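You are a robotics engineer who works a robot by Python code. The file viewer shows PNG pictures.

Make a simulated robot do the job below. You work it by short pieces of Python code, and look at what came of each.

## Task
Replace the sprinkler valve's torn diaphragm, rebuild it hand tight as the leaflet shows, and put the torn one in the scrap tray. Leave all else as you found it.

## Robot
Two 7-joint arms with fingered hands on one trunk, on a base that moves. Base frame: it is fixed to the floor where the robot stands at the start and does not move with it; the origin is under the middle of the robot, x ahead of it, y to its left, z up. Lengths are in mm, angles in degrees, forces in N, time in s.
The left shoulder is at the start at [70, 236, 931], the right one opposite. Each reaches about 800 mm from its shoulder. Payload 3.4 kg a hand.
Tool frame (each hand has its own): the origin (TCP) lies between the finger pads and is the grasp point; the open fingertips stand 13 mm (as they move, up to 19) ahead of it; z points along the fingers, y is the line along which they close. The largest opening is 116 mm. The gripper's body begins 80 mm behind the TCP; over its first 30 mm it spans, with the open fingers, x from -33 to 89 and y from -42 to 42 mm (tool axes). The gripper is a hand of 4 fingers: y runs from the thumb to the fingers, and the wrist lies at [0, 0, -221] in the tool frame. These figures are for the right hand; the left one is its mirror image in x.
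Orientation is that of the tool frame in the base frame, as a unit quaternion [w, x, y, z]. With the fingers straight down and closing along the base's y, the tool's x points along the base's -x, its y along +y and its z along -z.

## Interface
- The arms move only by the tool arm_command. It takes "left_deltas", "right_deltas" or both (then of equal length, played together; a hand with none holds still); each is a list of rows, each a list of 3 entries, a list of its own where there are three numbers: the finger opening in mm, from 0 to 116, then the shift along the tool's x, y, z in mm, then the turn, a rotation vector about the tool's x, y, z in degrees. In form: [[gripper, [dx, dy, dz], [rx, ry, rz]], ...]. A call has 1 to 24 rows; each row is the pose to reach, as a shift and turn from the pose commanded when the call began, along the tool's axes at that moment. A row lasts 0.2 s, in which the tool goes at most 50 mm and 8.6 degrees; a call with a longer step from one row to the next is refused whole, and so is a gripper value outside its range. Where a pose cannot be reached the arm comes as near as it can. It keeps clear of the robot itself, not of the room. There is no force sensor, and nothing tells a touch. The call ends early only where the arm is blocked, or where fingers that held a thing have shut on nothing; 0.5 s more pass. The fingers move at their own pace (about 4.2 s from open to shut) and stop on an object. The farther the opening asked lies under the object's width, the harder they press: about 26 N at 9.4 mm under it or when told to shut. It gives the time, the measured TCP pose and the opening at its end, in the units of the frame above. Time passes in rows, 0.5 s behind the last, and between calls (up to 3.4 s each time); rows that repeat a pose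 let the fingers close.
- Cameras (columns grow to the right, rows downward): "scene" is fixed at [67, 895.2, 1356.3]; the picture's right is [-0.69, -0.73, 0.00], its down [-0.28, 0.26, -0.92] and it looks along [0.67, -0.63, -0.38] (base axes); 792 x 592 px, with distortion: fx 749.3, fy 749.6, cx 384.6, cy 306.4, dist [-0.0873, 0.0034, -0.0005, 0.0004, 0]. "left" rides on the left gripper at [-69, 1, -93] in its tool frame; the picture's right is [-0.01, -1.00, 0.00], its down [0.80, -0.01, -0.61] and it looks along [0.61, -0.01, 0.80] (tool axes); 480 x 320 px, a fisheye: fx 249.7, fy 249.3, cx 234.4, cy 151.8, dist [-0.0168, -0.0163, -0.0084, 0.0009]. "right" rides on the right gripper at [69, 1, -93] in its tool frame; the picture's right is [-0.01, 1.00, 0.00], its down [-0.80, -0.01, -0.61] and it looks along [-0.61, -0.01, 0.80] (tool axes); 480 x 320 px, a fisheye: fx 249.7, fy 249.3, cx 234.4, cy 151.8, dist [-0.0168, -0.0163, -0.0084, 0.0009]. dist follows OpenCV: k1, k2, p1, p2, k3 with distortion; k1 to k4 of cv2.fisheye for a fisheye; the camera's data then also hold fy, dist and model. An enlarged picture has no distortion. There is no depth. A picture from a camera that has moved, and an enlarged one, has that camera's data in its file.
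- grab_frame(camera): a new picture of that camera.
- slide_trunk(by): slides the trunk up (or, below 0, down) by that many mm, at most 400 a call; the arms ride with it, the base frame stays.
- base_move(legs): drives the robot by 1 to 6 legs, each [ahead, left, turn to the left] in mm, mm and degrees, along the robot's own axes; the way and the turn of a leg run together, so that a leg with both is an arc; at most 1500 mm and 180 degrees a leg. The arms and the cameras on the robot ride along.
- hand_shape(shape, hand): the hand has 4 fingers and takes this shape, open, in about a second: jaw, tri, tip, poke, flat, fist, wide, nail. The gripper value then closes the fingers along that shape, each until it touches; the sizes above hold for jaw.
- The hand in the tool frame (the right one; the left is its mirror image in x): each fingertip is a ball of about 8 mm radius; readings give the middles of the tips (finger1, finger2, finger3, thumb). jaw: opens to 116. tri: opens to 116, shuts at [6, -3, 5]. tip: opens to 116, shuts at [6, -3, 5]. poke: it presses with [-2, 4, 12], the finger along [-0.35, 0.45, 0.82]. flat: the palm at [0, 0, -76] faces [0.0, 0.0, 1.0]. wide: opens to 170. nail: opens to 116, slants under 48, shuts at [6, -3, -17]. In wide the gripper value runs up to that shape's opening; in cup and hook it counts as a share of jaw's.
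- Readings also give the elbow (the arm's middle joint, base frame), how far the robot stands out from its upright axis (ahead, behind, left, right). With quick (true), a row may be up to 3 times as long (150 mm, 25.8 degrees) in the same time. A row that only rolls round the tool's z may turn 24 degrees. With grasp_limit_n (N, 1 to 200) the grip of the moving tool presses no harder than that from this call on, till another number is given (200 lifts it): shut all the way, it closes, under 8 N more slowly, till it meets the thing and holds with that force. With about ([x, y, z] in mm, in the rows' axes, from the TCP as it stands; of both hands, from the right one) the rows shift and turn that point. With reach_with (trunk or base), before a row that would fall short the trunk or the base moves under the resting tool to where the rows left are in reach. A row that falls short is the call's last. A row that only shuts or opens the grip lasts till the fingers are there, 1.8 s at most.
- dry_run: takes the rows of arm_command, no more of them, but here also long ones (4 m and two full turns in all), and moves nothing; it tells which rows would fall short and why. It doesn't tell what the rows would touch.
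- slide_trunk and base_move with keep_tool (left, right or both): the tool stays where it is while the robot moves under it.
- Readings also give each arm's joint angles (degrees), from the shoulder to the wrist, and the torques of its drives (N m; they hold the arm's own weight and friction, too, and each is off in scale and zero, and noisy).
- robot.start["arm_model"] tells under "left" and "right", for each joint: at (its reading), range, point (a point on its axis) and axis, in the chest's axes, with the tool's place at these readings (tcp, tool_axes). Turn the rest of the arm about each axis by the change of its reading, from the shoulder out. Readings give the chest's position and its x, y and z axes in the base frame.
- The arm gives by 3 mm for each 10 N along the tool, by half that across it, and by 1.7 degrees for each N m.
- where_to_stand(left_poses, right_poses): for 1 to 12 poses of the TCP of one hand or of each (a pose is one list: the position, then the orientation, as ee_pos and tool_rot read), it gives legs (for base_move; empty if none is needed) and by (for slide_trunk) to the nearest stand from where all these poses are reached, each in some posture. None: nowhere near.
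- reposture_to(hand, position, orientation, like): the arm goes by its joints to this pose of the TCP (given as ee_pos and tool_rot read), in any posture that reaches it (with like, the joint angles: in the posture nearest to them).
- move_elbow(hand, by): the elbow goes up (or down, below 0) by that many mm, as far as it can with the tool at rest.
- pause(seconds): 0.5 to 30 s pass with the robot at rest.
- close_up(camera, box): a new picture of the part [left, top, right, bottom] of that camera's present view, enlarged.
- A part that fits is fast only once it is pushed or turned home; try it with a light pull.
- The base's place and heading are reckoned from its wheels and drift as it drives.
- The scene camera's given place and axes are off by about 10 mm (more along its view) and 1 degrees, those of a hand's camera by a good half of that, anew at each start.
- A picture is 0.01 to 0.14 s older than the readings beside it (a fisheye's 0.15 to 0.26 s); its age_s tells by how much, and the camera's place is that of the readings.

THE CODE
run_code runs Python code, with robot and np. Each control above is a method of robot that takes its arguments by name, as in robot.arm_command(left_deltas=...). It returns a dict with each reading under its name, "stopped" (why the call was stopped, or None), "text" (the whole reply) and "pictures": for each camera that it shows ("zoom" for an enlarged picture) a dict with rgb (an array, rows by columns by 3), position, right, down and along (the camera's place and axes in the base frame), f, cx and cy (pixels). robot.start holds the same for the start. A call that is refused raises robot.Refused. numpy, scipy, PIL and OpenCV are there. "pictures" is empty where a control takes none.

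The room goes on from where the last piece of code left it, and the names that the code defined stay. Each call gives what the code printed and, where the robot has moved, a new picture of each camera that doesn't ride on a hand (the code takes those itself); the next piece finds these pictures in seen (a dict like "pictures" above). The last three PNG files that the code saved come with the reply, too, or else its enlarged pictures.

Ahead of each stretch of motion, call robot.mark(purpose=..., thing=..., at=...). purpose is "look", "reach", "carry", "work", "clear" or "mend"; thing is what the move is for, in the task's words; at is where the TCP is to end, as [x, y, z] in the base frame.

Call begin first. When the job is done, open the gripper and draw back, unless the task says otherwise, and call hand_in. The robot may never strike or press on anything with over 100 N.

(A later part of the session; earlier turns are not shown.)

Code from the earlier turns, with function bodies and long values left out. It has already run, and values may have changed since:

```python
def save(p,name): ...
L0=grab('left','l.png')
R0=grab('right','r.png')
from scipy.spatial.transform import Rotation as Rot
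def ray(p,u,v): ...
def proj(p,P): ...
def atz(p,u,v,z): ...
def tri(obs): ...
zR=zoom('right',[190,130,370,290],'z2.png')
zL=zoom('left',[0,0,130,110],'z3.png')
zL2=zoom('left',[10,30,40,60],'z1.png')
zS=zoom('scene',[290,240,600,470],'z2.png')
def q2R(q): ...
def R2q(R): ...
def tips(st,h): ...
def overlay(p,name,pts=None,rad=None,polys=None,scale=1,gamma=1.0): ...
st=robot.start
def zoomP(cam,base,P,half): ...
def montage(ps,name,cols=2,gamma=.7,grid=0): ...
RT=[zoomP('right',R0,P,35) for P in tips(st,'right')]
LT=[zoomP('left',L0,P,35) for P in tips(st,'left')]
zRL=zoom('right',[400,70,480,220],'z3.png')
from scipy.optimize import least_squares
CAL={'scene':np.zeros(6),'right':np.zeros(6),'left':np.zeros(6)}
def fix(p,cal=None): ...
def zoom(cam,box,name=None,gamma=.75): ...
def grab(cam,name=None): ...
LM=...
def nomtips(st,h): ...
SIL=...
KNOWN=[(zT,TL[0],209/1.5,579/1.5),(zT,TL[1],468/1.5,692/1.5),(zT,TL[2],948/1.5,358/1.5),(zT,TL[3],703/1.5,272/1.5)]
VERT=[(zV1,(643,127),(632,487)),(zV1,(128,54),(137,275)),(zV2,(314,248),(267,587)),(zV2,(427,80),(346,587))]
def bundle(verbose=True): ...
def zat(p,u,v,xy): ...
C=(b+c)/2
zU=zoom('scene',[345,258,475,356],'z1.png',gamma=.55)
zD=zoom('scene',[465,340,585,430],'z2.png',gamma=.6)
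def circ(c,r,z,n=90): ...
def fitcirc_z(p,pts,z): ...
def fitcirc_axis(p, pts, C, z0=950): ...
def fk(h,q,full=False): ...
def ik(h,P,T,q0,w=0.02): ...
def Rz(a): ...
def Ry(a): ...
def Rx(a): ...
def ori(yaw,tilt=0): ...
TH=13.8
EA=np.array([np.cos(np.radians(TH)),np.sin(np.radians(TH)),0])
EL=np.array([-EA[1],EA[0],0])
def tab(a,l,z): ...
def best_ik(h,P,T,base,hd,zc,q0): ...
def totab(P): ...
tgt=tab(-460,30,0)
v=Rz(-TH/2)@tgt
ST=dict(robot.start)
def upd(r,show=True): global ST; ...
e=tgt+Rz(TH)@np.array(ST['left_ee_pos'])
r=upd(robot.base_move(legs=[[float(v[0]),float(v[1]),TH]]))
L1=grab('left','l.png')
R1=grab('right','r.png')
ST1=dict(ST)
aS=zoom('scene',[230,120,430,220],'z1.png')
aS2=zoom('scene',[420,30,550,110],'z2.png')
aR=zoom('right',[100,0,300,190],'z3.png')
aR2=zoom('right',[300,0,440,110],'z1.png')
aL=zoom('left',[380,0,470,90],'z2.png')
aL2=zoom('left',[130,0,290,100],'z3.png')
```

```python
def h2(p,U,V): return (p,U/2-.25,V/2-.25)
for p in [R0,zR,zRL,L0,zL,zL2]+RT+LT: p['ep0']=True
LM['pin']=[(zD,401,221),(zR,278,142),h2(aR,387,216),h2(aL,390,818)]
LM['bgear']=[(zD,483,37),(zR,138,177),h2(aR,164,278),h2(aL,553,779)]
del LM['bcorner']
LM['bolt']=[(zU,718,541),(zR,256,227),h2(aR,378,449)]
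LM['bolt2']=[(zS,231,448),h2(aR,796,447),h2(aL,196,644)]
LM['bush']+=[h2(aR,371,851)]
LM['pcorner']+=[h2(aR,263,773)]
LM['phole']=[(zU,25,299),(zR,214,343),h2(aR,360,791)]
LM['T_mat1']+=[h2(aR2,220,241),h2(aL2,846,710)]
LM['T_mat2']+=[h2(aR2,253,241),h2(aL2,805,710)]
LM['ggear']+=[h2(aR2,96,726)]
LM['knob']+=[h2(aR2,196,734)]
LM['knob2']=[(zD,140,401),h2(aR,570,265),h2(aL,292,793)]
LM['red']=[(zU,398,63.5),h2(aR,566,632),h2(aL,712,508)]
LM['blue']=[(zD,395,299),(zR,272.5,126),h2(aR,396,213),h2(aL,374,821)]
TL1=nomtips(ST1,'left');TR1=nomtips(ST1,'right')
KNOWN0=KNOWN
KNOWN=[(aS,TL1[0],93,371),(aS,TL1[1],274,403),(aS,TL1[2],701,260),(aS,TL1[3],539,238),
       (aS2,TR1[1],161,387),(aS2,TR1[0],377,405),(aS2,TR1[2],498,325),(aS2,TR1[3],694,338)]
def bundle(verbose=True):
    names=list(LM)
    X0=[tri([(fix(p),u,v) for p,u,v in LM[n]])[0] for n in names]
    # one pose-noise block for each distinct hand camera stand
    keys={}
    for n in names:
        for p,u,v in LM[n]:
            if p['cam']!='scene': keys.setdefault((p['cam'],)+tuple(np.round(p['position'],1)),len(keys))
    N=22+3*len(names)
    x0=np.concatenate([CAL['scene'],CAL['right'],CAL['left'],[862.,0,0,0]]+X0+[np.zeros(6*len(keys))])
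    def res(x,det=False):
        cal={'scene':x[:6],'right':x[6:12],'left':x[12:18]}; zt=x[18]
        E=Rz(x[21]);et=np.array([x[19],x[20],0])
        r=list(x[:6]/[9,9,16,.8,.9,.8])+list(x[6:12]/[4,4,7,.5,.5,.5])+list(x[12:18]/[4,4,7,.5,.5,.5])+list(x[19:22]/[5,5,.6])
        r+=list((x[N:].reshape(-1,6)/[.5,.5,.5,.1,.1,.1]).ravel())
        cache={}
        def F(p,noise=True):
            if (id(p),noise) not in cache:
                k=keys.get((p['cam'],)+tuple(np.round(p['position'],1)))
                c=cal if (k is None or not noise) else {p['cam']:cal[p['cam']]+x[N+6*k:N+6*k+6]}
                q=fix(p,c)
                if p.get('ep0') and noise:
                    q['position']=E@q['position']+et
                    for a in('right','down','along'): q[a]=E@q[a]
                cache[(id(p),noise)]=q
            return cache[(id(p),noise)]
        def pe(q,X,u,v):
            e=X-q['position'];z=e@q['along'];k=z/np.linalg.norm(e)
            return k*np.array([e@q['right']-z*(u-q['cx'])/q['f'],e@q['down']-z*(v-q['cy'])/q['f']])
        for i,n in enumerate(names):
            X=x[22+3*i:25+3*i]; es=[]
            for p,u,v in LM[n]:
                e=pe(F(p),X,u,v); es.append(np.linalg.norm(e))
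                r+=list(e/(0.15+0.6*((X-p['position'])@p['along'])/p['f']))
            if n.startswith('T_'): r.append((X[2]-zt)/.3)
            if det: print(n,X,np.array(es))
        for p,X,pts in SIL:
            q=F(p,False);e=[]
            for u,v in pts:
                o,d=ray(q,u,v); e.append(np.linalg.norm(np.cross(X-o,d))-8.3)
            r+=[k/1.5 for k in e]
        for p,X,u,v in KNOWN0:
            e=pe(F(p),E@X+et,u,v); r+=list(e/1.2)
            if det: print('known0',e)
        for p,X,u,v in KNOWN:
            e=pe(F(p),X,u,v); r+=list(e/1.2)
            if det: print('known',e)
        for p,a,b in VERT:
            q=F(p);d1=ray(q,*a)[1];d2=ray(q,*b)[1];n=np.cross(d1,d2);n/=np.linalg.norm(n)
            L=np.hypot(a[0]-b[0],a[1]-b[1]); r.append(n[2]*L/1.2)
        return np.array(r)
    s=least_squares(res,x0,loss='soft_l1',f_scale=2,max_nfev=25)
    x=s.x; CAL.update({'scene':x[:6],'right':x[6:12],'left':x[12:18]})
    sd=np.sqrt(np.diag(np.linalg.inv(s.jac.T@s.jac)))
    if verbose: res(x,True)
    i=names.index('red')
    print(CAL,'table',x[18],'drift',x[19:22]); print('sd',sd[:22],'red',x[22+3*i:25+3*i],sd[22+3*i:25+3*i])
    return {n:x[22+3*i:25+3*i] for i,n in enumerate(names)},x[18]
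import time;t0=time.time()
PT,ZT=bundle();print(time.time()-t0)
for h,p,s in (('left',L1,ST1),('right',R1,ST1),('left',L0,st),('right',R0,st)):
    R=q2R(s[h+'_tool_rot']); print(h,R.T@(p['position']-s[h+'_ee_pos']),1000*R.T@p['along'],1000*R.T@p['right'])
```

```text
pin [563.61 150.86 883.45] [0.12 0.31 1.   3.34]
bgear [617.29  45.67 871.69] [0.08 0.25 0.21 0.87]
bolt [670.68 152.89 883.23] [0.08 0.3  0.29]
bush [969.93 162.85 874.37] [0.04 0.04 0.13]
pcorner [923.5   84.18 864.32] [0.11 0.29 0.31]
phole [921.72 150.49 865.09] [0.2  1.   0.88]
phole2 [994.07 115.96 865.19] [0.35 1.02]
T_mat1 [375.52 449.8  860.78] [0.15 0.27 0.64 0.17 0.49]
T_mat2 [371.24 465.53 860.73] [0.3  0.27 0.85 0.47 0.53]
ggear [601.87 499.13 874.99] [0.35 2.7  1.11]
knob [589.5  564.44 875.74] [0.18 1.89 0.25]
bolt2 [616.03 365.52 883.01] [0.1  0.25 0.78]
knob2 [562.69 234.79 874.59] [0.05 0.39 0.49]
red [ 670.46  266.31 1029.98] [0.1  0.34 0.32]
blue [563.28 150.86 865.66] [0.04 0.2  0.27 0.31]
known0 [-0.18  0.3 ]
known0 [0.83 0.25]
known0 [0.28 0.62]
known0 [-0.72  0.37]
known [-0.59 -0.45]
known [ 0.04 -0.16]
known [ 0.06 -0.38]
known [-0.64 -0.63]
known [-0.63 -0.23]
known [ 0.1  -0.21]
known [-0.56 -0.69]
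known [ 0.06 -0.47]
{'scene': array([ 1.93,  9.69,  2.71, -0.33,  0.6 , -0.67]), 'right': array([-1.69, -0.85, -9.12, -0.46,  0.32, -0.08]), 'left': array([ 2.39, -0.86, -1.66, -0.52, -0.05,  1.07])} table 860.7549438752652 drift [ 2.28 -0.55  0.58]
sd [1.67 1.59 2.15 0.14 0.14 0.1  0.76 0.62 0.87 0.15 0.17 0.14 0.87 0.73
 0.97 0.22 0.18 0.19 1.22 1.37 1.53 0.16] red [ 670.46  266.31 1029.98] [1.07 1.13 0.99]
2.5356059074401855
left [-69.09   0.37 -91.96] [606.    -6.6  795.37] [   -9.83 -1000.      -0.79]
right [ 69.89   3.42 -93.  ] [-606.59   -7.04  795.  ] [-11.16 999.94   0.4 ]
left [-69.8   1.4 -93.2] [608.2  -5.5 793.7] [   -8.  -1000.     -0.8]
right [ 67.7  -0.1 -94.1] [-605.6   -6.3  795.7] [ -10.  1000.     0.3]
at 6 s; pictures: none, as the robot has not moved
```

```python
C=np.array([670.5,266.3,861.7]);ZT=861.7;TH=14.4
EA=np.array([np.cos(np.radians(TH)),np.sin(np.radians(TH)),0]);EL=np.array([-EA[1],EA[0],0])
def orth(B): U,_,Vt=np.linalg.svd(B); return U@Vt
MOUNT={}
for h,rt,al,ps in (('left',[-.0089,-1,-.0008],[.607,-.006,.7945],[-69.2,1,-93]),('right',[-.0106,1,.0003],[-.6062,-.0067,.7953],[69,1.2,-93.2])):
    rt=np.array(rt);al=np.array(al);MOUNT[h]=(np.array(ps),orth(np.stack([rt,np.cross(al,rt),al],1)))
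def pose_of(p):
    h=p['cam'];B=orth(np.stack([p['right'],p['down'],p['along']],1));R=B@MOUNT[h][1].T
    return np.array(p['position'])-R@MOUNT[h][0],R
def pose(h): return pose_of(grab(h))
def yawof(R): return np.degrees(np.arctan2(R[1,1],R[0,1]))-90
GRIP={'left':116.,'right':116.}
CMD={h:pose(h) for h in ('left','right')}
from scipy.interpolate import PchipInterpolator
def path(P0,R0_,g0,pts,R1=None,g1=None,n=None,v=35,w=7.5,rv=None,rspan=(0,1),gspan=(0,1),rad=30,ease=True):
    """flowing path through pts with rounded corners; rv = world rotation vector in degrees"""
    W=[np.array(P0,float)]+[np.array(p,float) for p in pts]
    D=[W[0]]
    for i in range(1,len(W)-1):
        a=W[i-1]-W[i];b=W[i+1]-W[i];la=np.linalg.norm(a);lb=np.linalg.norm(b)
        A=W[i]+a/la*min(rad,la/2);B=W[i]+b/lb*min(rad,lb/2)
        D+=[(1-t)**2*A+2*t*(1-t)*W[i]+t*t*B for t in np.linspace(0,1,12)]
    D.append(W[-1]);D=np.array(D);s=np.r_[0,np.cumsum(np.linalg.norm(np.diff(D,axis=0),axis=1)+1e-9)];L=s[-1]
    if rv is None: rv=np.zeros(3) if R1 is None else np.degrees(Rot.from_matrix(R1@R0_.T).as_rotvec())
    ang=np.linalg.norm(rv)/(rspan[1]-rspan[0])
    if n is None: n=int(min(24,max(1,np.ceil(max(L/v,ang/w)+(1 if ease else 0)))))
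    wt=np.ones(n)
    if ease and n>=3: wt[0]=.55;wt[-1]=.45
    u=np.cumsum(wt)/wt.sum();out=[]
    for t in u:
        P=np.array([np.interp(t*L,s,D[:,k]) for k in range(3)])
        tr=np.clip((t-rspan[0])/(rspan[1]-rspan[0]),0,1);tg=np.clip((t-gspan[0])/(gspan[1]-gspan[0]+1e-9),0,1)
        out.append((P,Rot.from_rotvec(np.radians(rv)*tr).as_matrix()@R0_,g0 if g1 is None else g0+(g1-g0)*tg))
    return out
def plan(h,pts,**k): return path(CMD[h][0],CMD[h][1],GRIP[h],pts,**k)
def torows(h,tr):
    P0,R0_=CMD[h];rows=[];prev=np.zeros(3)
    for P,R,g in tr:
        rv=np.degrees(Rot.from_matrix(R0_.T@R).as_rotvec());a=np.linalg.norm(rv)
        if a>1e-6:
            alt=rv*(1-360/a)
            if np.linalg.norm(alt-prev)<np.linalg.norm(rv-prev): rv=alt
        prev=rv
        rows.append([round(float(g),2),[round(float(x),3) for x in R0_.T@(P-P0)],[round(float(x),3) for x in rv]])
    return rows
def pad(d):
    n=max(len(t) for t in d.values()); return {h:list(t)+[t[-1]]*(n-len(t)) for h,t in d.items()}
LOG=[]
def report(h):
    P,R=pose(h);Pc,Rc=CMD[h]
    print(f" {h}: cam-TCP {P} read {ST[h+'_ee_pos']} cmd {Pc} rot err {np.degrees(Rot.from_matrix(R@Rc.T).as_rotvec())} yaw {yawof(R):.1f} w {ST[h+'_gripper_width']}")
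    print('   q',ST[h+'_joint angles'],'tq',ST[h+'_joint torques'],'elbow',ST[h+'_elbow'],'chest',ST['chest position'])
    print('   tips',ST[h+'_fingertips'])
def go(left=None,right=None,quiet=False,**kw):
    d=pad({h:t for h,t in (('left',left),('right',right)) if t})
    r=robot.arm_command(**{h+'_deltas':torows(h,t) for h,t in d.items()},**kw)
    upd(r)
    for h,t in d.items(): CMD[h]=(t[-1][0],t[-1][1]);GRIP[h]=t[-1][2]
    LOG.append((dict(ST),dict(CMD)))
    if r['stopped']: print(r['text'])
    if not quiet:
        for h in d: report(h)
    if r['stopped']: raise RuntimeError('stopped: '+str(r['stopped']))
    return r
def dry(left=None,right=None):
    d=pad({h:t for h,t in (('left',left),('right',right)) if t})
    r=robot.dry_run(**{h+'_deltas':torows(h,t) for h,t in d.items()}); print(r['text']); return r
print(CMD)
print('ring top',fitcirc_axis(zU,[(175,410),(220,362),(560,370),(598,420),(388,503),(260,483),(520,486)],C,950))
o,d=ray(fix(zS),139,435); P=o+d*((C-o)@EA)/(d@EA); print('pipe',totab(P))
print([totab(atz(fix(aR),U/2,V/2,z)) for U,V,z in [(372,512,918),(453,512,915),(308,512,915),(577,456,949),(682,548,949),(481,548,949),(799,512,918)]])
RH=ori(TH+90,-25); PH=tab(0,-108,898)-RH[:,2]*9
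print(RH,PH)
trR=plan('right',[PH-RH[:,2]*110,PH-RH[:,2]*60],R1=RH,g1=60,n=16)
for yaw in (TH-135,TH-90,TH-45):
    trL=plan('left',[tab(0,0,1130),tab(0,0,1065)],R1=ori(yaw),n=20)
    r=dry(trL,trR)
print(r.keys())
```

```text
{'left': (array([ 460.99,  561.03, 1232.36]), array([[-0.97, -0.25, -0.  ],
       [-0.25,  0.97, -0.  ],
       [ 0.  , -0.  , -1.  ]])), 'right': (array([ 549.53,  280.69, 1271.84]), array([[-0.97, -0.25,  0.  ],
       [-0.25,  0.97,  0.  ],
       [-0.  , -0.  , -1.  ]]))}
ring top (array([950.85,  44.77,  -0.1 ]), 0.74)
pipe [ -0.   144.33 898.03]
[array([  -8.95, -106.83,  918.  ]), array([ -7.58, -66.44, 915.  ]), array([  -7.91, -140.51,  915.  ]), array([-47.21,   2.11, 949.  ]), array([ -2.51,  50.23, 949.  ]), array([ -2.95, -47.34, 949.  ]), array([ -7.98, 110.14, 918.  ])]
[[ 0.23 -0.97 -0.11]
 [-0.88 -0.25  0.41]
 [-0.42  0.   -0.91]] [698.3  158.01 906.16]
left hand would fall short: row 10, 11, 12, 13, 14, 15, 16, 17, 18, 19, 20 (row 10: joint 2 at its end (1 is at the shoulder); short by 6.0 mm and 2.0 degrees; another posture of the arm reaches the last pose; with reach_with the robot looks for a place from which the rows are in reach)
left fingertips at the last pose, as now bent (base frame): [[717.0, 217.0, 1061.0], [736.0, 249.0, 1061.0], [623.0, 317.0, 1061.0], [603.0, 284.0, 1061.0]]
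right fingertips at the last pose, as now bent (base frame): [[644.0, 101.0, 949.0], [636.0, 134.0, 965.0], [764.0, 167.0, 965.0], [772.0, 134.0, 949.0]]
left hand would fall short: row 10, 11, 12, 13, 14, 15, 16, 17, 18, 19, 20 (row 10: joint 2 at its end (1 is at the shoulder); short by 6.0 mm and 1.0 degrees; another posture of the arm reaches the last pose; with reach_with the robot looks for a place from which the rows are in reach)
left fingertips at the last pose, as now bent (base frame): [[738.0, 265.0, 1061.0], [729.0, 302.0, 1061.0], [601.0, 269.0, 1061.0], [611.0, 232.0, 1061.0]]
right fingertips at the last pose, as now bent (base frame): [[644.0, 101.0, 949.0], [636.0, 134.0, 965.0], [764.0, 167.0, 965.0], [772.0, 134.0, 949.0]]
left hand would fall short: row 10, 11, 12, 13, 14, 15, 16, 17, 18, 19, 20 (row 10: joint 2 at its end (1 is at the shoulder); short by 6.0 mm and 1.0 degrees; another posture of the arm reaches the last pose; with reach_with the robot looks for a place from which the rows are in reach)
left fingertips at the last pose, as now bent (base frame): [[720.0, 314.0, 1061.0], [687.0, 333.0, 1061.0], [620.0, 220.0, 1061.0], [653.0, 200.0, 1061.0]]
right fingertips at the last pose, as now bent (base frame): [[644.0, 101.0, 949.0], [636.0, 134.0, 965.0], [764.0, 167.0, 965.0], [772.0, 134.0, 949.0]]
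dict_keys(['stopped', 'text', 'left hand would fall short', 'left fingertips at the last pose, as now bent (base frame)', 'right fingertips at the last pose, as now bent (base frame)', 'pictures'])
at 6 s; pictures: scene
```

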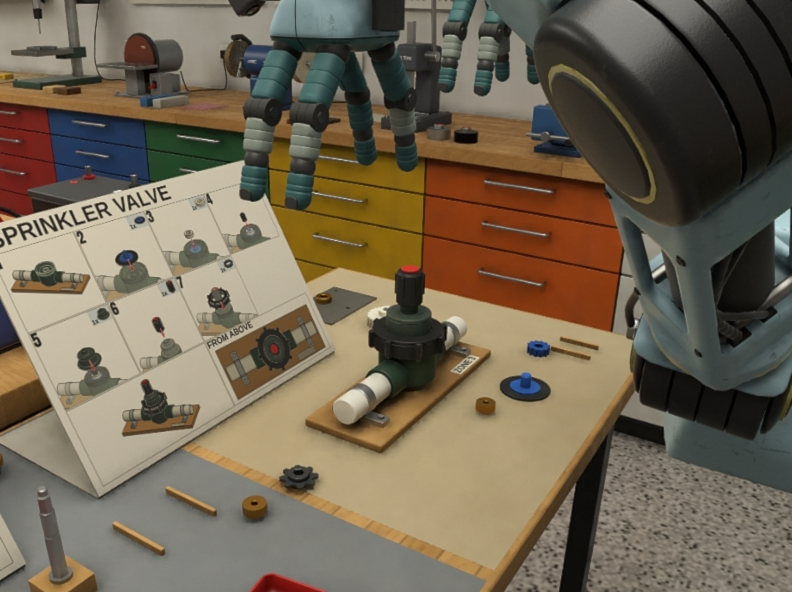

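```python
def chest(): return np.array(ST['chest position']),np.array(ST['chest axes']).T
def fkw(h,q):
    c,B=chest();P,T,pts=fk(h,q,True); return c+B@P,B@T,c+pts@B.T
def ikw(h,P,T,q0):
    c,B=chest(); return ik(h,B.T@(P-c),B.T@T,np.array(q0,float))
dry(right=trR)
c,B=chest()
q,e,el=best_ik('left',tab(0,0,1100),ori(0),c,14.5,c[2],np.array([100,30,-90,80,-70,80,0.]));print(q,e,el)
q,e=ikw('left',tab(0,0,1100),ori(TH),[115,25,-85,85,-55,100,0]);print(q,e)
for k in range(-4,5):
    qq=q.copy();qq[6]+=45*k;print(TH+45*k,qq[6],end=' | ')
q1=q.copy();q1[6]=-150
qa=np.array(ST['left_joint angles'])
print()
for t in np.linspace(0,1,11):
    P,T,pts=fkw('left',qa+(q1-qa)*t);print(totab(P),T[:,2],round(yawof(T)),totab(pts[3]))
print(ikw('left',tab(0,0,955),ori(TH),q))
```

```text
every row is in reach
right fingertips at the last pose, as now bent (base frame): [[644.0, 101.0, 949.0], [636.0, 134.0, 965.0], [764.0, 167.0, 965.0], [772.0, 134.0, 949.0]]
[ 124.    4. -101.   69.  -56.   95.   22.] 0.0 [ 452.  475. 1280.]
[117.22   5.02 -91.94  68.82 -64.62 100.   -24.49] 0.006565808222373551
-165.6 -204.4875307731354 | -120.6 -159.4875307731354 | -75.6 -114.4875307731354 | -30.6 -69.4875307731354 | 14.4 -24.487530773135397 | 59.4 20.512469226864603 | 104.4 65.5124692268646 | 149.4 110.5124692268646 | 194.4 155.5124692268646 | 
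[-132.29  336.01 1235.15] [ 0.  0. -1.] 14 [-380.79  456.55 1327.38]
[-129.89  396.06 1225.76] [ 0.15 -0.2  -0.97] 13 [-403.15  497.32 1276.24]
[-118.06  431.96 1195.77] [ 0.26 -0.39 -0.89] 6 [-402.87  524.68 1217.62]
[ -91.52  435.6  1157.82] [ 0.31 -0.55 -0.78] -6 [-379.11  536.76 1162.12]
[ -54.05  404.85 1125.56] [ 0.28 -0.68 -0.68] -23 [-335.75  532.8  1119.73]
[ -16.13  344.17 1107.42] [ 0.18 -0.76 -0.62] -42 [-280.6   513.18 1097.75]
[  10.69  263.77 1103.44] [ 0.06 -0.78 -0.63] -59 [-223.77  479.39 1099.3 ]
[  20.09  177.17 1106.66] [-0.06 -0.71 -0.71] -73 [-175.45  433.87 1122.86]
[  14.51   98.16 1108.41] [-0.13 -0.55 -0.83] -86 [-143.94  379.71 1162.73]
[   3.9    37.4  1104.67] [-0.11 -0.3  -0.95] -99 [-134.05  320.38 1210.44]
[   0.11   -0.07 1099.99] [ 0. -0. -1.] -111 [-146.44  259.35 1256.59]
(array([ 105.04,    8.64, -100.32,   81.79,  -74.02,   84.43,  -19.06]), 0.005173375852826312)
at 6 s; pictures: scene
```

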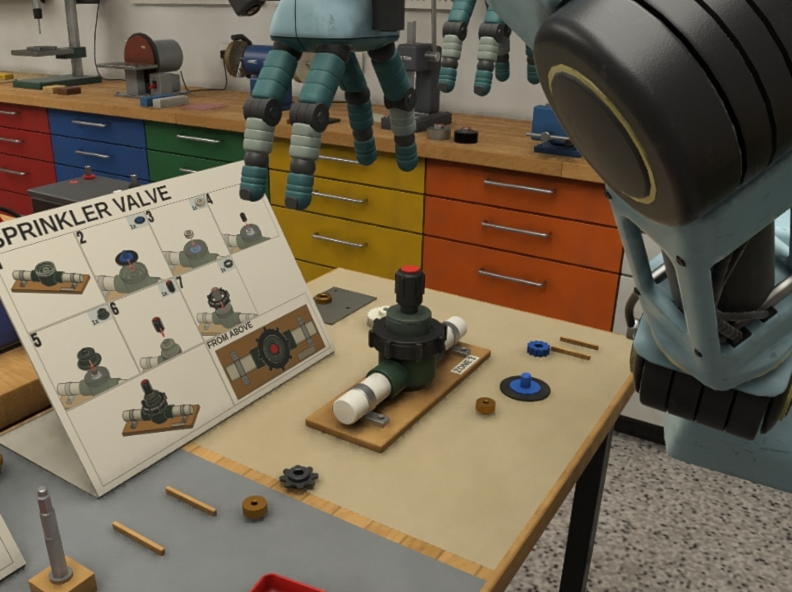

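```python
def mark(p,t,at): robot.mark(purpose=p,thing=t,at=[round(float(x),1) for x in at])
mark('reach','sprinkler valve pipe',PH)
trR=plan('right',[PH-RH[:,2]*130,PH-RH[:,2]*55],R1=RH,g1=60,n=16,rspan=(0,.95))
go(right=trR)
R2=grab('right','r.png');ST2=dict(ST)
bR=zoom('right',[150,60,330,240])
pipe=[np.array([tab(a,-70,898),tab(a,-143,898)]) for a in(-19,19)]
overlay(fix(bR),'z1.png',pts=[PT['bolt']],polys=pipe,scale=2)
bS=zoom('scene',[420,230,560,370]);overlay(fix(bS),'z2.png',pts=tips(ST,'right'),rad=8,gamma=.7)
```

```text
t 9.7 stopped None
 right: cam-TCP [703.78 133.52 954.72] read [703.3, 133.2, 955.8] cmd [704.08 135.5  956.  ] rot err [-0.06  0.09  0.09] yaw -255.5 w 60.1
   q [103.0, 60.3, -100.6, 107.2, -65.7, 71.1, 43.1] tq [6.82, -0.52, 6.14, -1.05, 0.22, -0.13, -0.04] elbow [549.9, -208.6, 1161.0] chest [218.7, 181.1, 1129.2]
   tips [[19.2, 37.6, 5.1], [-18.3, 37.8, 5.2], [-18.8, -37.5, 5.0], [18.8, -38.5, 5.3]]
at 10 s; pictures: scene, r.png, z1.png, z2.png
```

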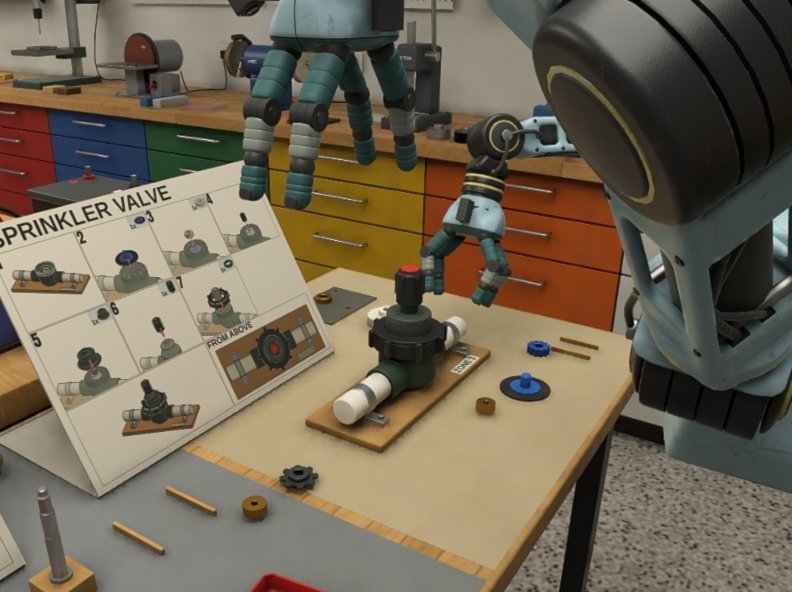

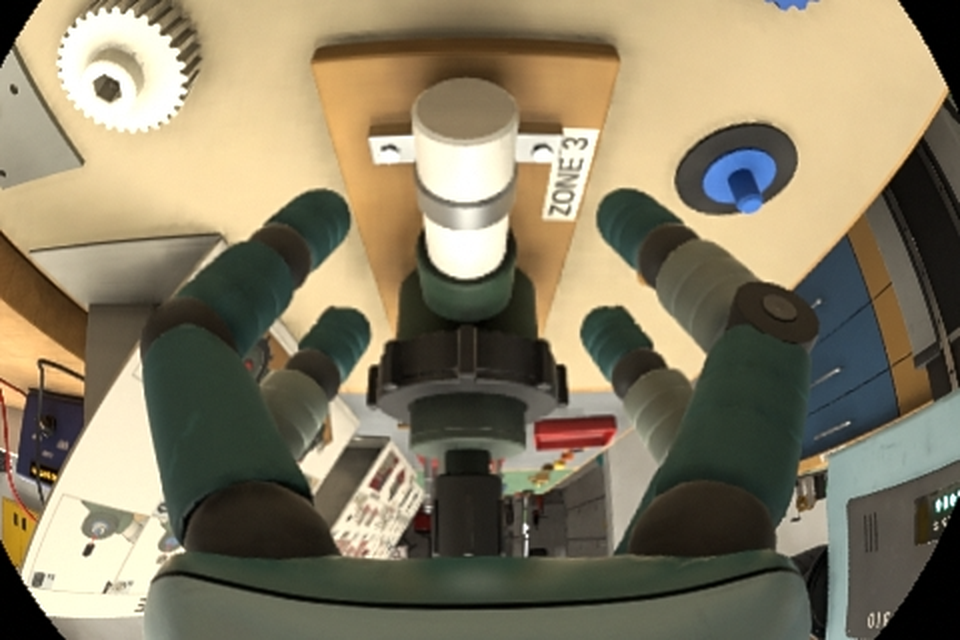

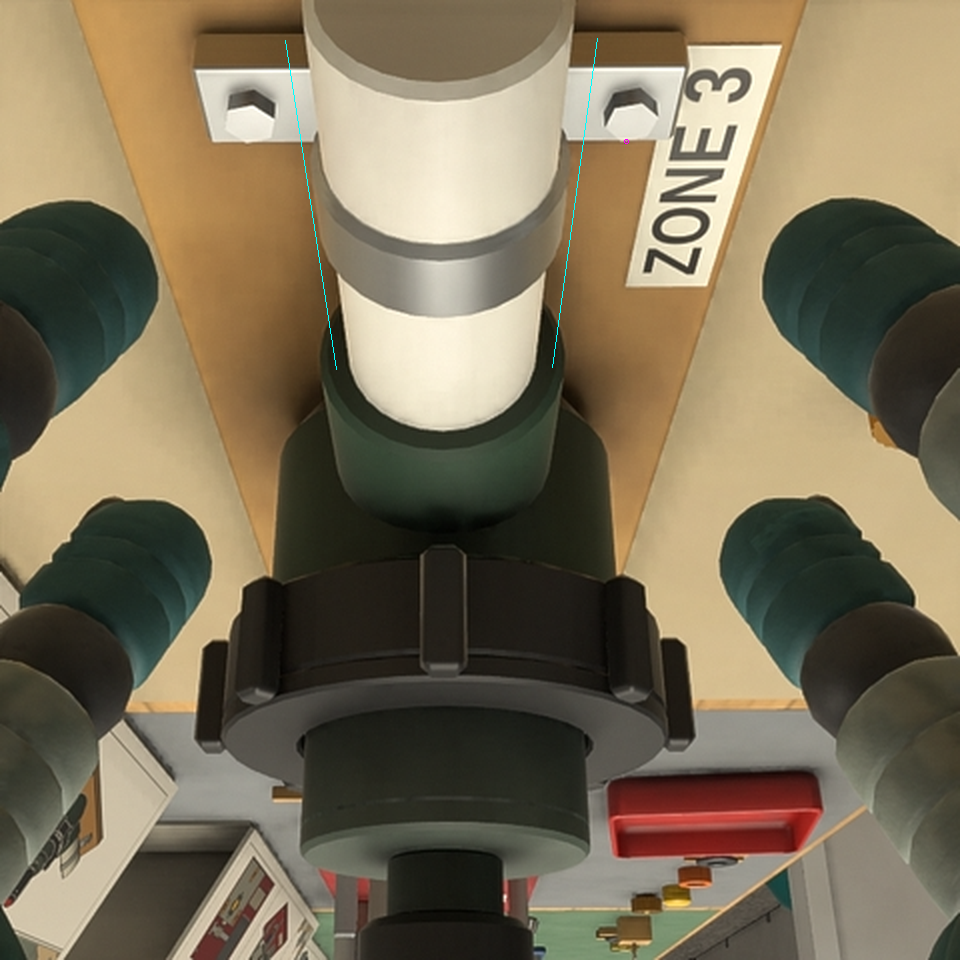

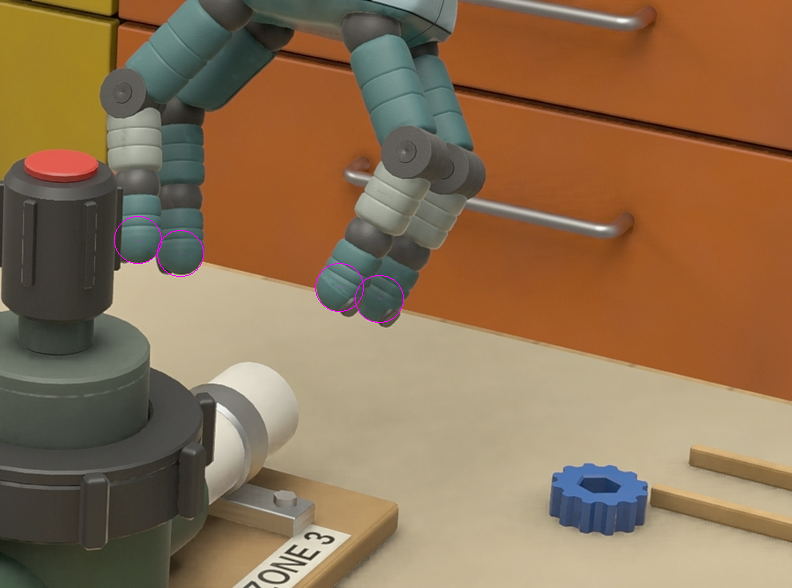

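```python
bR2=zoom('right',[330,45,410,125],'z1.png')
bR3=zoom('right',[170,150,300,260],'z2.png',gamma=.5)
bR4=zoom('right',[0,10,100,110],'z3.png')
```

```text
at 10 s; pictures: z1.png, z2.png, z3.png
```

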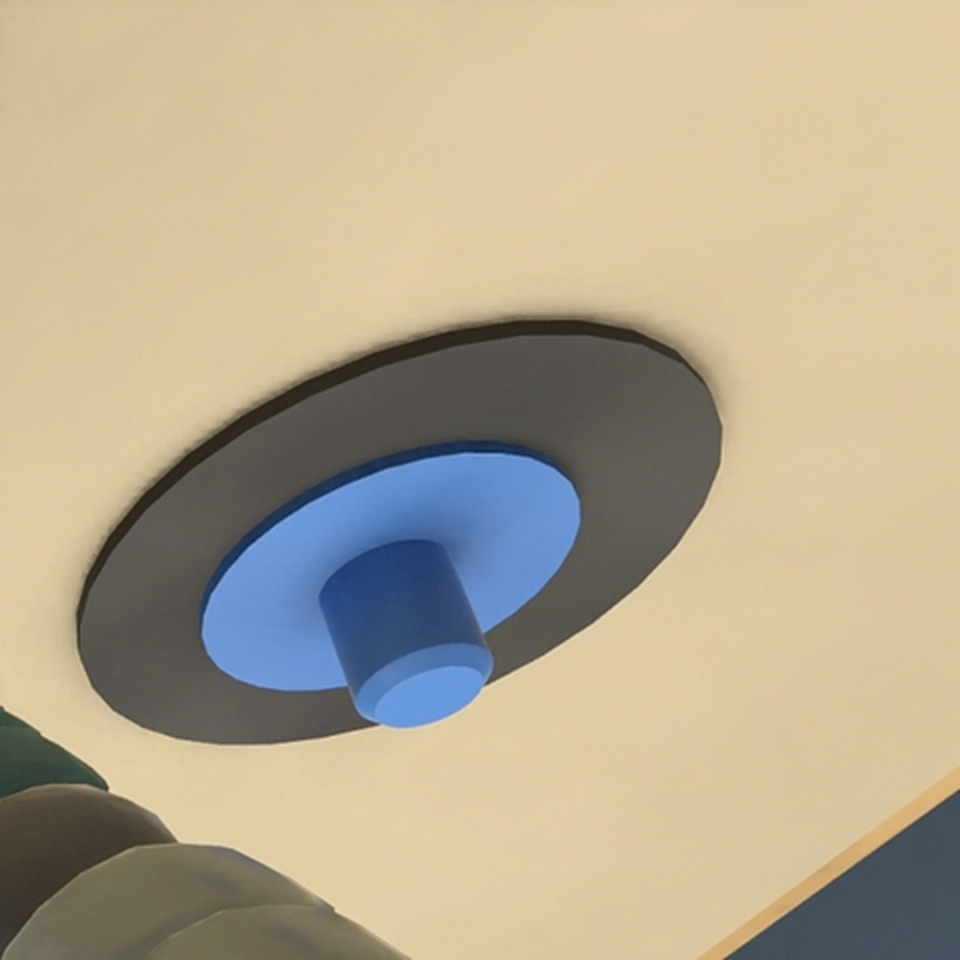

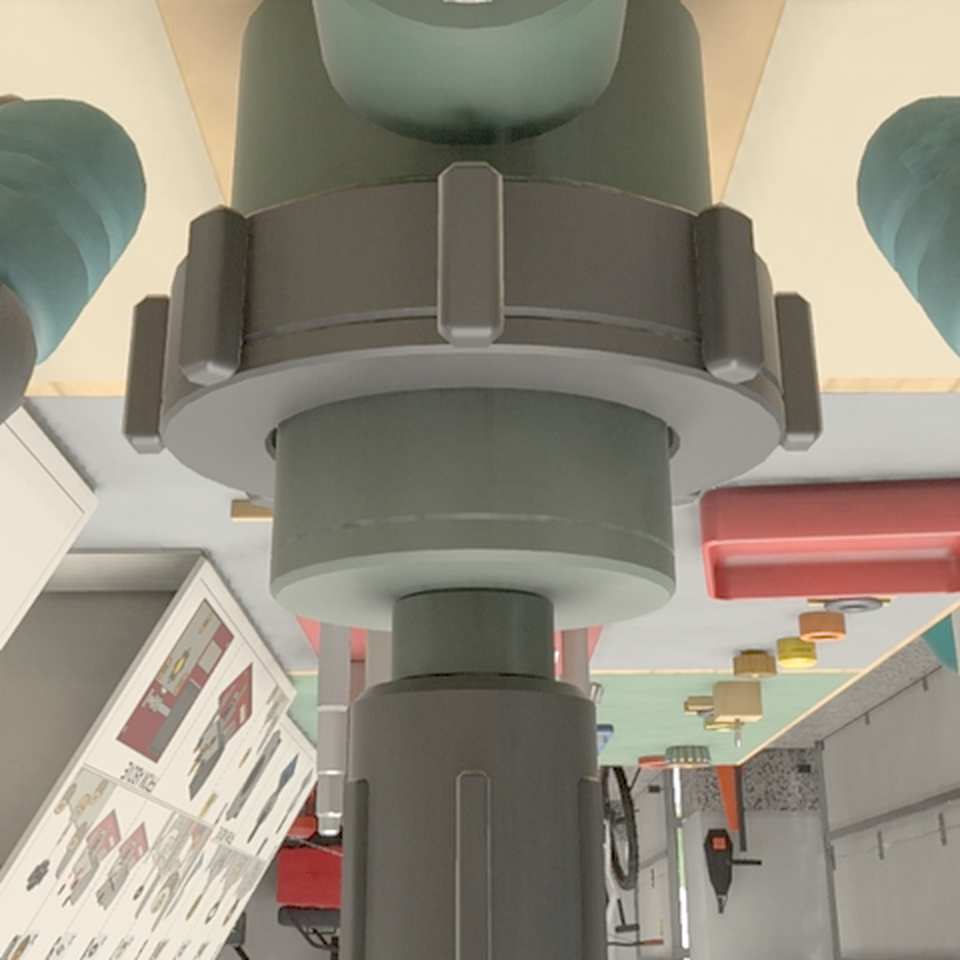

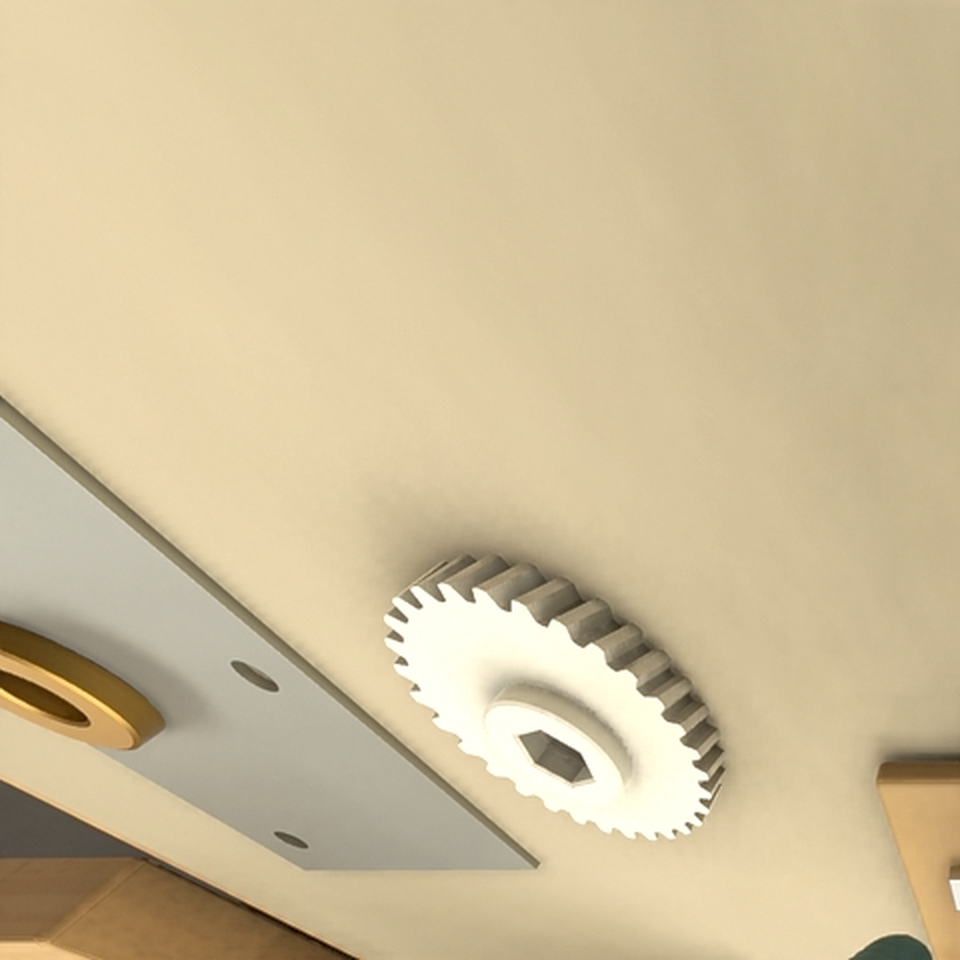

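```python
LM['pin']=LM['pin'][:3]+[h2(bR2,429,697)]
LM['blue']+=[h2(bR2,390,580)]
LM['bolt']+=[h2(bR,631,120)]
LM['phole']+=[h2(bR4,255,676)]
LM['wgear']=[(zU,262,306),h2(aR,340,708),h2(bR4,556,758),(zR,218,326)]
LM['pcorner2']=[(zS,107,211),h2(aR,453,773),h2(bR4,536,868)]
T2=tips(ST2,'right')
KNOWN+=[(bS,T2[0],380,299),(bS,T2[1],339,288),(bS,T2[2],137,240),(bS,T2[3],180,253)]
PT,_=bundle()
C[:2]=PT['red'][:2]
print('ring top',fitcirc_axis(zU,[(175,410),(220,362),(560,370),(598,420),(388,503),(260,483),(520,486)],C,950))
print('ring top R',fitcirc_axis(bR3,[(U/2,V/2) for U,V in [(164,430),(300,358),(473,345),(640,356),(780,425),(250,497),(700,493)]],C,950))
```

```text
pin [564.18 148.8  882.04] [0.11 0.23 1.12 0.11]
bgear [618.21  43.07 870.1 ] [0.09 0.29 0.33 1.25]
bolt [671.53 151.08 881.79] [0.05 0.61 0.17 0.11]
bush [972.84 160.56 871.86] [0.05 0.14 0.03]
pcorner [926.24  81.45 861.91] [0.1  0.32 0.35]
phole [923.68 148.62 862.96] [0.13 0.99 1.27 0.25]
phole2 [997.15 113.4  862.6 ] [0.33 0.97]
T_mat1 [375.14 448.75 859.33] [0.15 0.32 0.66 0.23 0.35]
T_mat2 [370.84 464.53 859.28] [0.31 0.22 0.83 0.55 0.44]
ggear [602.57 498.28 873.06] [0.37 2.87 1.29]
knob [590.18 563.8  873.7 ] [0.21 2.03 0.39]
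bolt2 [616.6  364.4  881.42] [0.09 0.25 0.54]
knob2 [563.14 233.11 873.12] [0.06 0.33 0.75]
red [ 671.33  265.17 1029.07] [0.08 0.27 0.29]
blue [563.81 148.63 864.08] [0.05 0.17 0.29 0.22 0.13]
wgear [841.22 137.77 884.16] [0.09 0.24 0.24 1.02]
pcorner2 [893.4  209.02 863.26] [0.33 1.25 0.57]
known0 [-0.02 -0.26]
known0 [ 0.82 -0.28]
known0 [0.32 0.4 ]
known0 [-0.54  0.1 ]
known [-0.45 -0.48]
known [ 0.07 -0.15]
known [-0.06 -0.27]
known [-0.66 -0.57]
known [-0.64 -0.03]
known [0.   0.04]
known [-0.59 -0.46]
known [-0.04 -0.19]
known [-0.55 -0.44]
known [-0.15 -0.57]
known [ 0.11 -0.42]
known [-0.1  -0.37]
{'scene': array([ 2.24,  9.44,  1.07, -0.37,  0.59, -0.77]), 'right': array([-1.84, -0.05, -9.59, -0.35,  0.2 , -0.21]), 'left': array([ 2.41, -0.95, -1.54, -0.53,  0.02,  0.99])} table 859.308312522923 drift [ 1.45 -1.42  0.49]
sd [1.26 1.14 1.68 0.08 0.08 0.09 0.68 0.54 0.75 0.11 0.14 0.12 0.86 0.7
 0.95 0.2  0.17 0.16 0.84 1.04 1.43 0.14] red [ 671.33  265.17 1029.07] [0.74 0.74 0.58]
ring top (array([949.66,  44.91,   0.03]), 0.82)
ring top R (array([947.75,  46.84,   0.58]), 1.53)
at 10 s; pictures: none, as the robot has not moved
```

```python
ZT=859.8;C[2]=ZT
def sync(h,k=1.0):
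    P,R=pose(h);P=.6*P+.4*np.array(ST[h+'_ee_pos'])
    Pc,Rc=CMD[h]; CMD[h]=(Pc+k*(P-Pc),Rot.from_rotvec(k*Rot.from_matrix(R@Rc.T).as_rotvec()).as_matrix()@Rc)
def hold(tr,g,n=1): return list(tr)+[(tr[-1][0],tr[-1][1],g)]*n
def here(h,g=None): return [(CMD[h][0],CMD[h][1],GRIP[h] if g is None else g)]
sync('right')
PH=tab(0,-108,897.5)-RH[:,2]*5
mark('reach','sprinkler valve pipe',PH)
go(right=hold(plan('right',[PH],R1=RH,g1=46,n=5),21))
mark('reach','valve ring',tab(0,0,954))
q1[6]=-159
r=upd(robot.reposture_to(hand='left',position=[float(x) for x in tab(0,0,1085)],orientation=R2q(ori(TH-135)),like=[112,14,-100,72,-62,97,-159]))
CMD['left']=(tab(0,0,1085),ori(TH-135));report('left');report('right')
L3=grab('left','l.png');R3=grab('right','r.png');ST3=dict(ST)
```

```text
t 12.6 stopped None
 right: cam-TCP [699.06 160.09 902.09] read [699.2, 159.7, 903.7] cmd [698.71 158.52 902.03] rot err [0.23 0.25 0.12] yaw -255.5 w 28.1
   q [97.6, 56.0, -103.8, 106.8, -70.2, 62.8, 44.5] tq [7.33, 0.83, 6.4, -0.13, 0.12, 0.07, -0.06] elbow [566.4, -192.7, 1148.1] chest [220.2, 180.1, 1131.1]
   tips [[19.3, 20.9, 4.4], [-19.3, 18.2, 3.3], [-18.8, -18.0, 2.8], [18.9, -21.0, 3.6]]
Traceback (most recent call last):
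  File "code24", line 14, in <module>
    r=upd(robot.reposture_to(hand='left',position=[float(x) for x in tab(0,0,1085)],orientation=R2q(ori(TH-135)),like=[112,14,-100,72,-62,97,-159]))
          ~~~~~~~~~~~~~~~~~~^^^^^^^^^^^^^^^^^^^^^^^^^^^^^^^^^^^^^^^^^^^^^^^^^^^^^^^^^^^^^^^^^^^^^^^^^^^^^^^^^^^^^^^^^^^^^^^^^^^^^^^^^^^^^^^^^^^^^^^
Refused: it found no way there; nothing moved
at 13 s; pictures: scene
```

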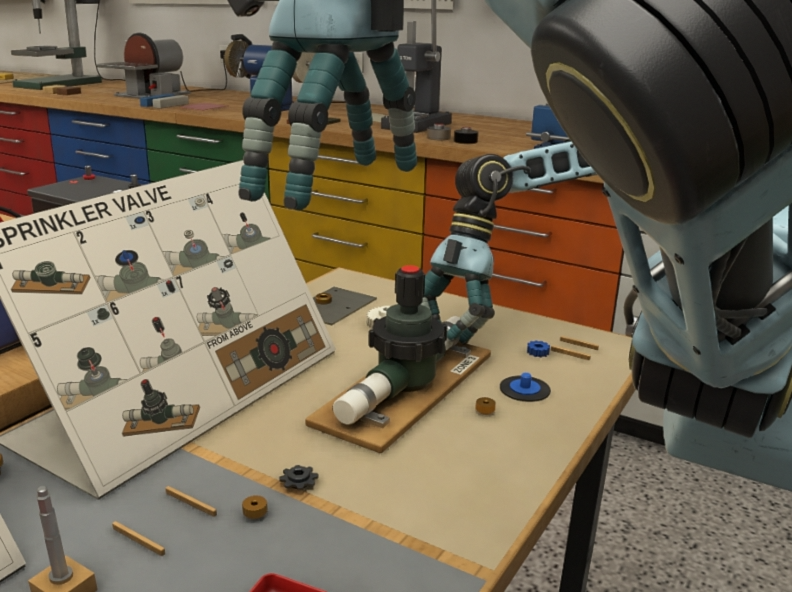

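```python
done=False
for (a,l,z,yaw) in [(0,0,1120,TH-135),(0,0,1100,TH-110),(-10,30,1130,TH-110),(-20,60,1140,TH-90),(-30,100,1150,TH-60)]:
    P=tab(a,l,z);q,e=ikw('left',P,ori(yaw),[112,25,-90,75,-62,100,yaw-39])
    try:
        r=upd(robot.reposture_to(hand='left',position=[float(x) for x in P],orientation=R2q(ori(yaw)),like=[float(x) for x in q]))
        CMD['left']=(P,ori(yaw));done=True;print('ok',a,l,z,yaw,q);break
    except robot.Refused as ex: print(a,l,z,yaw,q,ex)
if done:
    report('left');report('right')
    L3=grab('left','l.png');R3=grab('right','r.png');ST3=dict(ST)
```

```text
0 0 1120 -120.6 [ 118.31    3.73  -89.89   65.66  -64.62  102.92 -160.19] it found no way there; nothing moved
0 0 1100 -95.6 [ 116.48    4.95  -90.61   68.96  -65.71  100.69 -133.9 ] it found no way there; nothing moved
-10 30 1130 -95.6 [ 119.29   10.41  -88.79   73.07  -63.75  103.96 -133.83] it found no way there; nothing moved
-20 60 1140 -75.6 [ 120.29   16.62  -87.76   79.19  -62.77  105.33 -113.19] it found no way there; nothing moved
-30 100 1150 -45.6 [121.33  24.3  -86.81  85.47 -61.76 107.26 -83.71] it found no way there; nothing moved
at 13 s; pictures: scene
```

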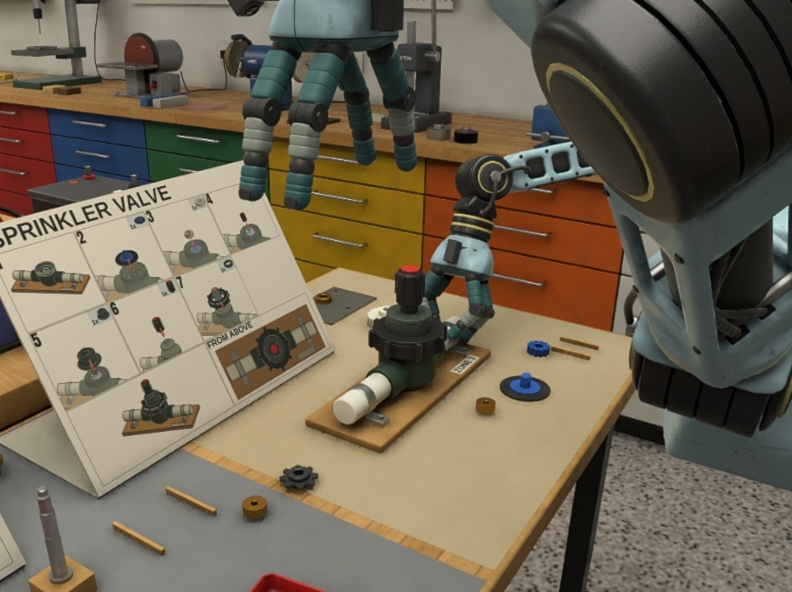

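```python
qa=np.array(ST['left_joint angles'])
def jpath(qb):
    Pa=fkw('left',qa)[0];Pb=fkw('left',qb)[0];dv=[];zs=[];tl=[]
    for t in np.linspace(0,1,21):
        P,T,pts=fkw('left',qa+(qb-qa)*t);dv.append(np.linalg.norm(P-(Pa+(Pb-Pa)*t)));zs.append(P[2]-Pb[2]);tl.append(np.degrees(np.arccos(-T[2,2])))
    return round(max(dv)),round(min(zs)),round(max(tl))
for (a,l,z,yaw) in [(0,0,1120,TH-135),(-30,100,1150,TH-60),(-50,150,1120,TH-90),(-80,220,1120,TH-90),(-100,280,1120,TH-90),(-100,280,1200,TH-90),(-120,340,1100,TH-90)]:
    P=tab(a,l,z)
    for q0 in ([112,25,-90,75,-62,100,yaw-39],[100,70,-80,100,-62,100,yaw-39],[-50,140,60,90,-50,100,yaw-39]):
        q,e=ikw('left',P,ori(yaw),q0); print((a,l,z),q.round(0),round(e,1),jpath(q))
for z in (955,1080):
    q,e=ikw('left',tab(0,0,z),ori(0),[-50,140,60,90,-50,100,-39]);print(z,q,e)
def dryq(**k):
    d=pad(k);r=robot.dry_run(**{h+'_deltas':torows(h,t) for h,t in d.items()});return r['text'].split('\n')[0][:230]
for via in [(-132,336,1090),(-132,380,1090),(-160,330,1090),(-200,300,1100),(-132,420,1100),(-180,250,1090)]:
    print(via,dryq(left=plan('left',[tab(*via),tab(0,0,1085)],R1=ori(TH-135),n=22)))
```

```text
code26:6: RuntimeWarning: invalid value encountered in arccos
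  P,T,pts=fkw('left',qa+(qb-qa)*t);dv.append(np.linalg.norm(P-(Pa+(Pb-Pa)*t)));zs.append(P[2]-Pb[2]);tl.append(np.degrees(np.arccos(-T[2,2])))
Traceback (most recent call last):
  File "code26", line 11, in <module>
    q,e=ikw('left',P,ori(yaw),q0); print((a,l,z),q.round(0),round(e,1),jpath(q))
                                                                       ~~~~~^^^
  File "code26", line 7, in jpath
    return round(max(dv)),round(min(zs)),round(max(tl))
                                         ~~~~~^^^^^^^^^
ValueError: cannot convert float NaN to integer
at 13 s; pictures: none, as the robot has not moved
```

```python
def jpath(qb):
    Pa=fkw('left',qa)[0];Pb=fkw('left',qb)[0];dv=[];zs=[];tl=[]
    for t in np.linspace(0,1,21):
        P,T,pts=fkw('left',qa+(qb-qa)*t);dv.append(np.linalg.norm(P-(Pa+(Pb-Pa)*t)));zs.append(P[2]-Pb[2]);tl.append(np.degrees(np.arccos(min(1,-T[2,2]))))
    return round(max(dv)),round(min(zs)),round(max(tl))
for (a,l,z,yaw) in [(0,0,1120,TH-135),(-30,100,1150,TH-60),(-50,150,1120,TH-90),(-80,220,1120,TH-90),(-100,280,1120,TH-90),(-100,280,1200,TH-90),(-120,340,1100,TH-90)]:
    P=tab(a,l,z)
    for q0 in ([112,25,-90,75,-62,100,yaw-39],[100,70,-80,100,-62,100,yaw-39],[-50,140,60,90,-50,100,yaw-39]):
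        q,e=ikw('left',P,ori(yaw),q0); print((a,l,z),q.round(0),round(e,1),jpath(q))
for z in (955,1080):
    q,e=ikw('left',tab(0,0,z),ori(0),[-50,140,60,90,-50,100,-39]);print(z,q,e)
def dryq(**k):
    d=pad(k);r=robot.dry_run(**{h+'_deltas':torows(h,t) for h,t in d.items()});return r['text'].split('\n')[0][:230]
for via in [(-132,336,1090),(-132,380,1090),(-160,330,1090),(-200,300,1100),(-132,420,1100),(-180,250,1090)]:
    print(via,dryq(left=plan('left',[tab(*via),tab(0,0,1085)],R1=ori(TH-135),n=22)))
```

```text
(0, 0, 1120) [ 118.    4.  -90.   66.  -65.  103. -160.] 0.0 (216, -9, 53)
(0, 0, 1120) [ 115.    4.  -85.   66.  -70.  106. -159.] 0.0 (223, -15, 51)
(0, 0, 1120) [ -61.  147.   90.  101.  -65.   81. -154.] 89.1 (43, 0, 19)
(-30, 100, 1150) [121.  24. -87.  85. -62. 107. -84.] 0.0 (175, -16, 43)
(-30, 100, 1150) [117.  24. -81.  85. -66. 111. -82.] 0.0 (180, -22, 41)
(-30, 100, 1150) [-56. 147.  90.  95. -59.  99. -84.] 27.7 (26, 0, 7)
(-50, 150, 1120) [ 119.   37.  -87.  100.  -63.  105. -113.] 0.0 (151, 0, 36)
(-50, 150, 1120) [ 113.   36.  -80.  100.  -66.  109. -111.] 0.0 (156, -5, 34)
(-50, 150, 1120) [ -42.  145.   70.  100.  -51.   94. -120.] 0.0 (24, 0, 5)
(-80, 220, 1120) [ 120.   52.  -85.  110.  -61.  109. -116.] 0.0 (129, -2, 29)
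(-80, 220, 1120) [ 113.   51.  -77.  110.  -64.  113. -114.] 0.0 (132, -5, 28)
(-80, 220, 1120) [ -37.  130.   68.  110.  -53.   98. -123.] 0.0 (12, 0, 3)
(-100, 280, 1120) [ 121.   64.  -85.  115.  -62.  113. -122.] 0.0 (118, -5, 24)
(-100, 280, 1120) [ 116.   64.  -79.  115.  -63.  115. -121.] 0.0 (118, -5, 23)
(-100, 280, 1120) [ -34.  118.   67.  115.  -56.  104. -128.] 0.0 (10, 0, 3)
(-100, 280, 1200) [ 147.   55. -104.  101.  -51.  115. -129.] 0.0 (124, -39, 34)
(-100, 280, 1200) [ 147.   55. -104.  101.  -51.  115. -129.] 0.0 (124, -39, 34)
(-100, 280, 1200) [ -29.  126.   70.  101.  -49.  113. -131.] 0.0 (6, 0, 2)
(-120, 340, 1100) [ 125.   77.  -89.  120.  -64.  115. -131.] 0.0 (111, -2, 19)
(-120, 340, 1100) [ 125.   77.  -89.  120.  -64.  115. -131.] 0.0 (111, -2, 19)
(-120, 340, 1100) [ -34.  104.   68.  120.  -62.  111. -134.] 0.0 (14, 0, 3)
955 [-66.   147.    72.3  110.32 -74.15  62.7  -31.34] 83.43414912716403
1080 [-66.   147.    89.75 103.54 -68.87  79.81 -32.43] 83.93933724254339
(-132, 336, 1090) left hand would fall short: row 16, 17, 18, 19, 20, 21, 22 (row 16: joint 2 at its end (1 is at the shoulder); short by 5.0 mm and 1.0 degrees; another posture of the arm reaches the last pose; with reach_with the robot looks for 
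(-132, 380, 1090) left hand would fall short: row 17, 18, 19, 20, 21, 22 (row 17: joint 2 at its end (1 is at the shoulder); short by 21.0 mm and 5.0 degrees; another posture of the arm reaches the last pose; with reach_with the robot looks for a p
(-160, 330, 1090) left hand would fall short: row 17, 18, 19, 20, 21, 22 (row 17: joint 2 at its end (1 is at the shoulder); short by 27.0 mm and 7.0 degrees; another posture of the arm reaches the last pose; with reach_with the robot looks for a p
(-200, 300, 1100) left hand would fall short: row 16, 17, 18, 19, 20, 21, 22 (row 16: joint 2 at its end (1 is at the shoulder); short by 5.0 mm and 1.0 degrees; another posture of the arm reaches the last pose; with reach_with the robot looks for 
(-132, 420, 1100) left hand would fall short: row 17, 18, 19, 20, 21, 22 (row 17: joint 2 at its end (1 is at the shoulder); short by 14.0 mm and 3.0 degrees; another posture of the arm reaches the last pose; with reach_with the robot looks for a p
(-180, 250, 1090) left hand would fall short: row 16, 17, 18, 19, 20, 21, 22 (row 16: joint 2 at its end (1 is at the shoulder); short by 12.0 mm and 4.0 degrees; another posture of the arm reaches the last pose; with reach_with the robot looks for
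at 13 s; pictures: scene
```

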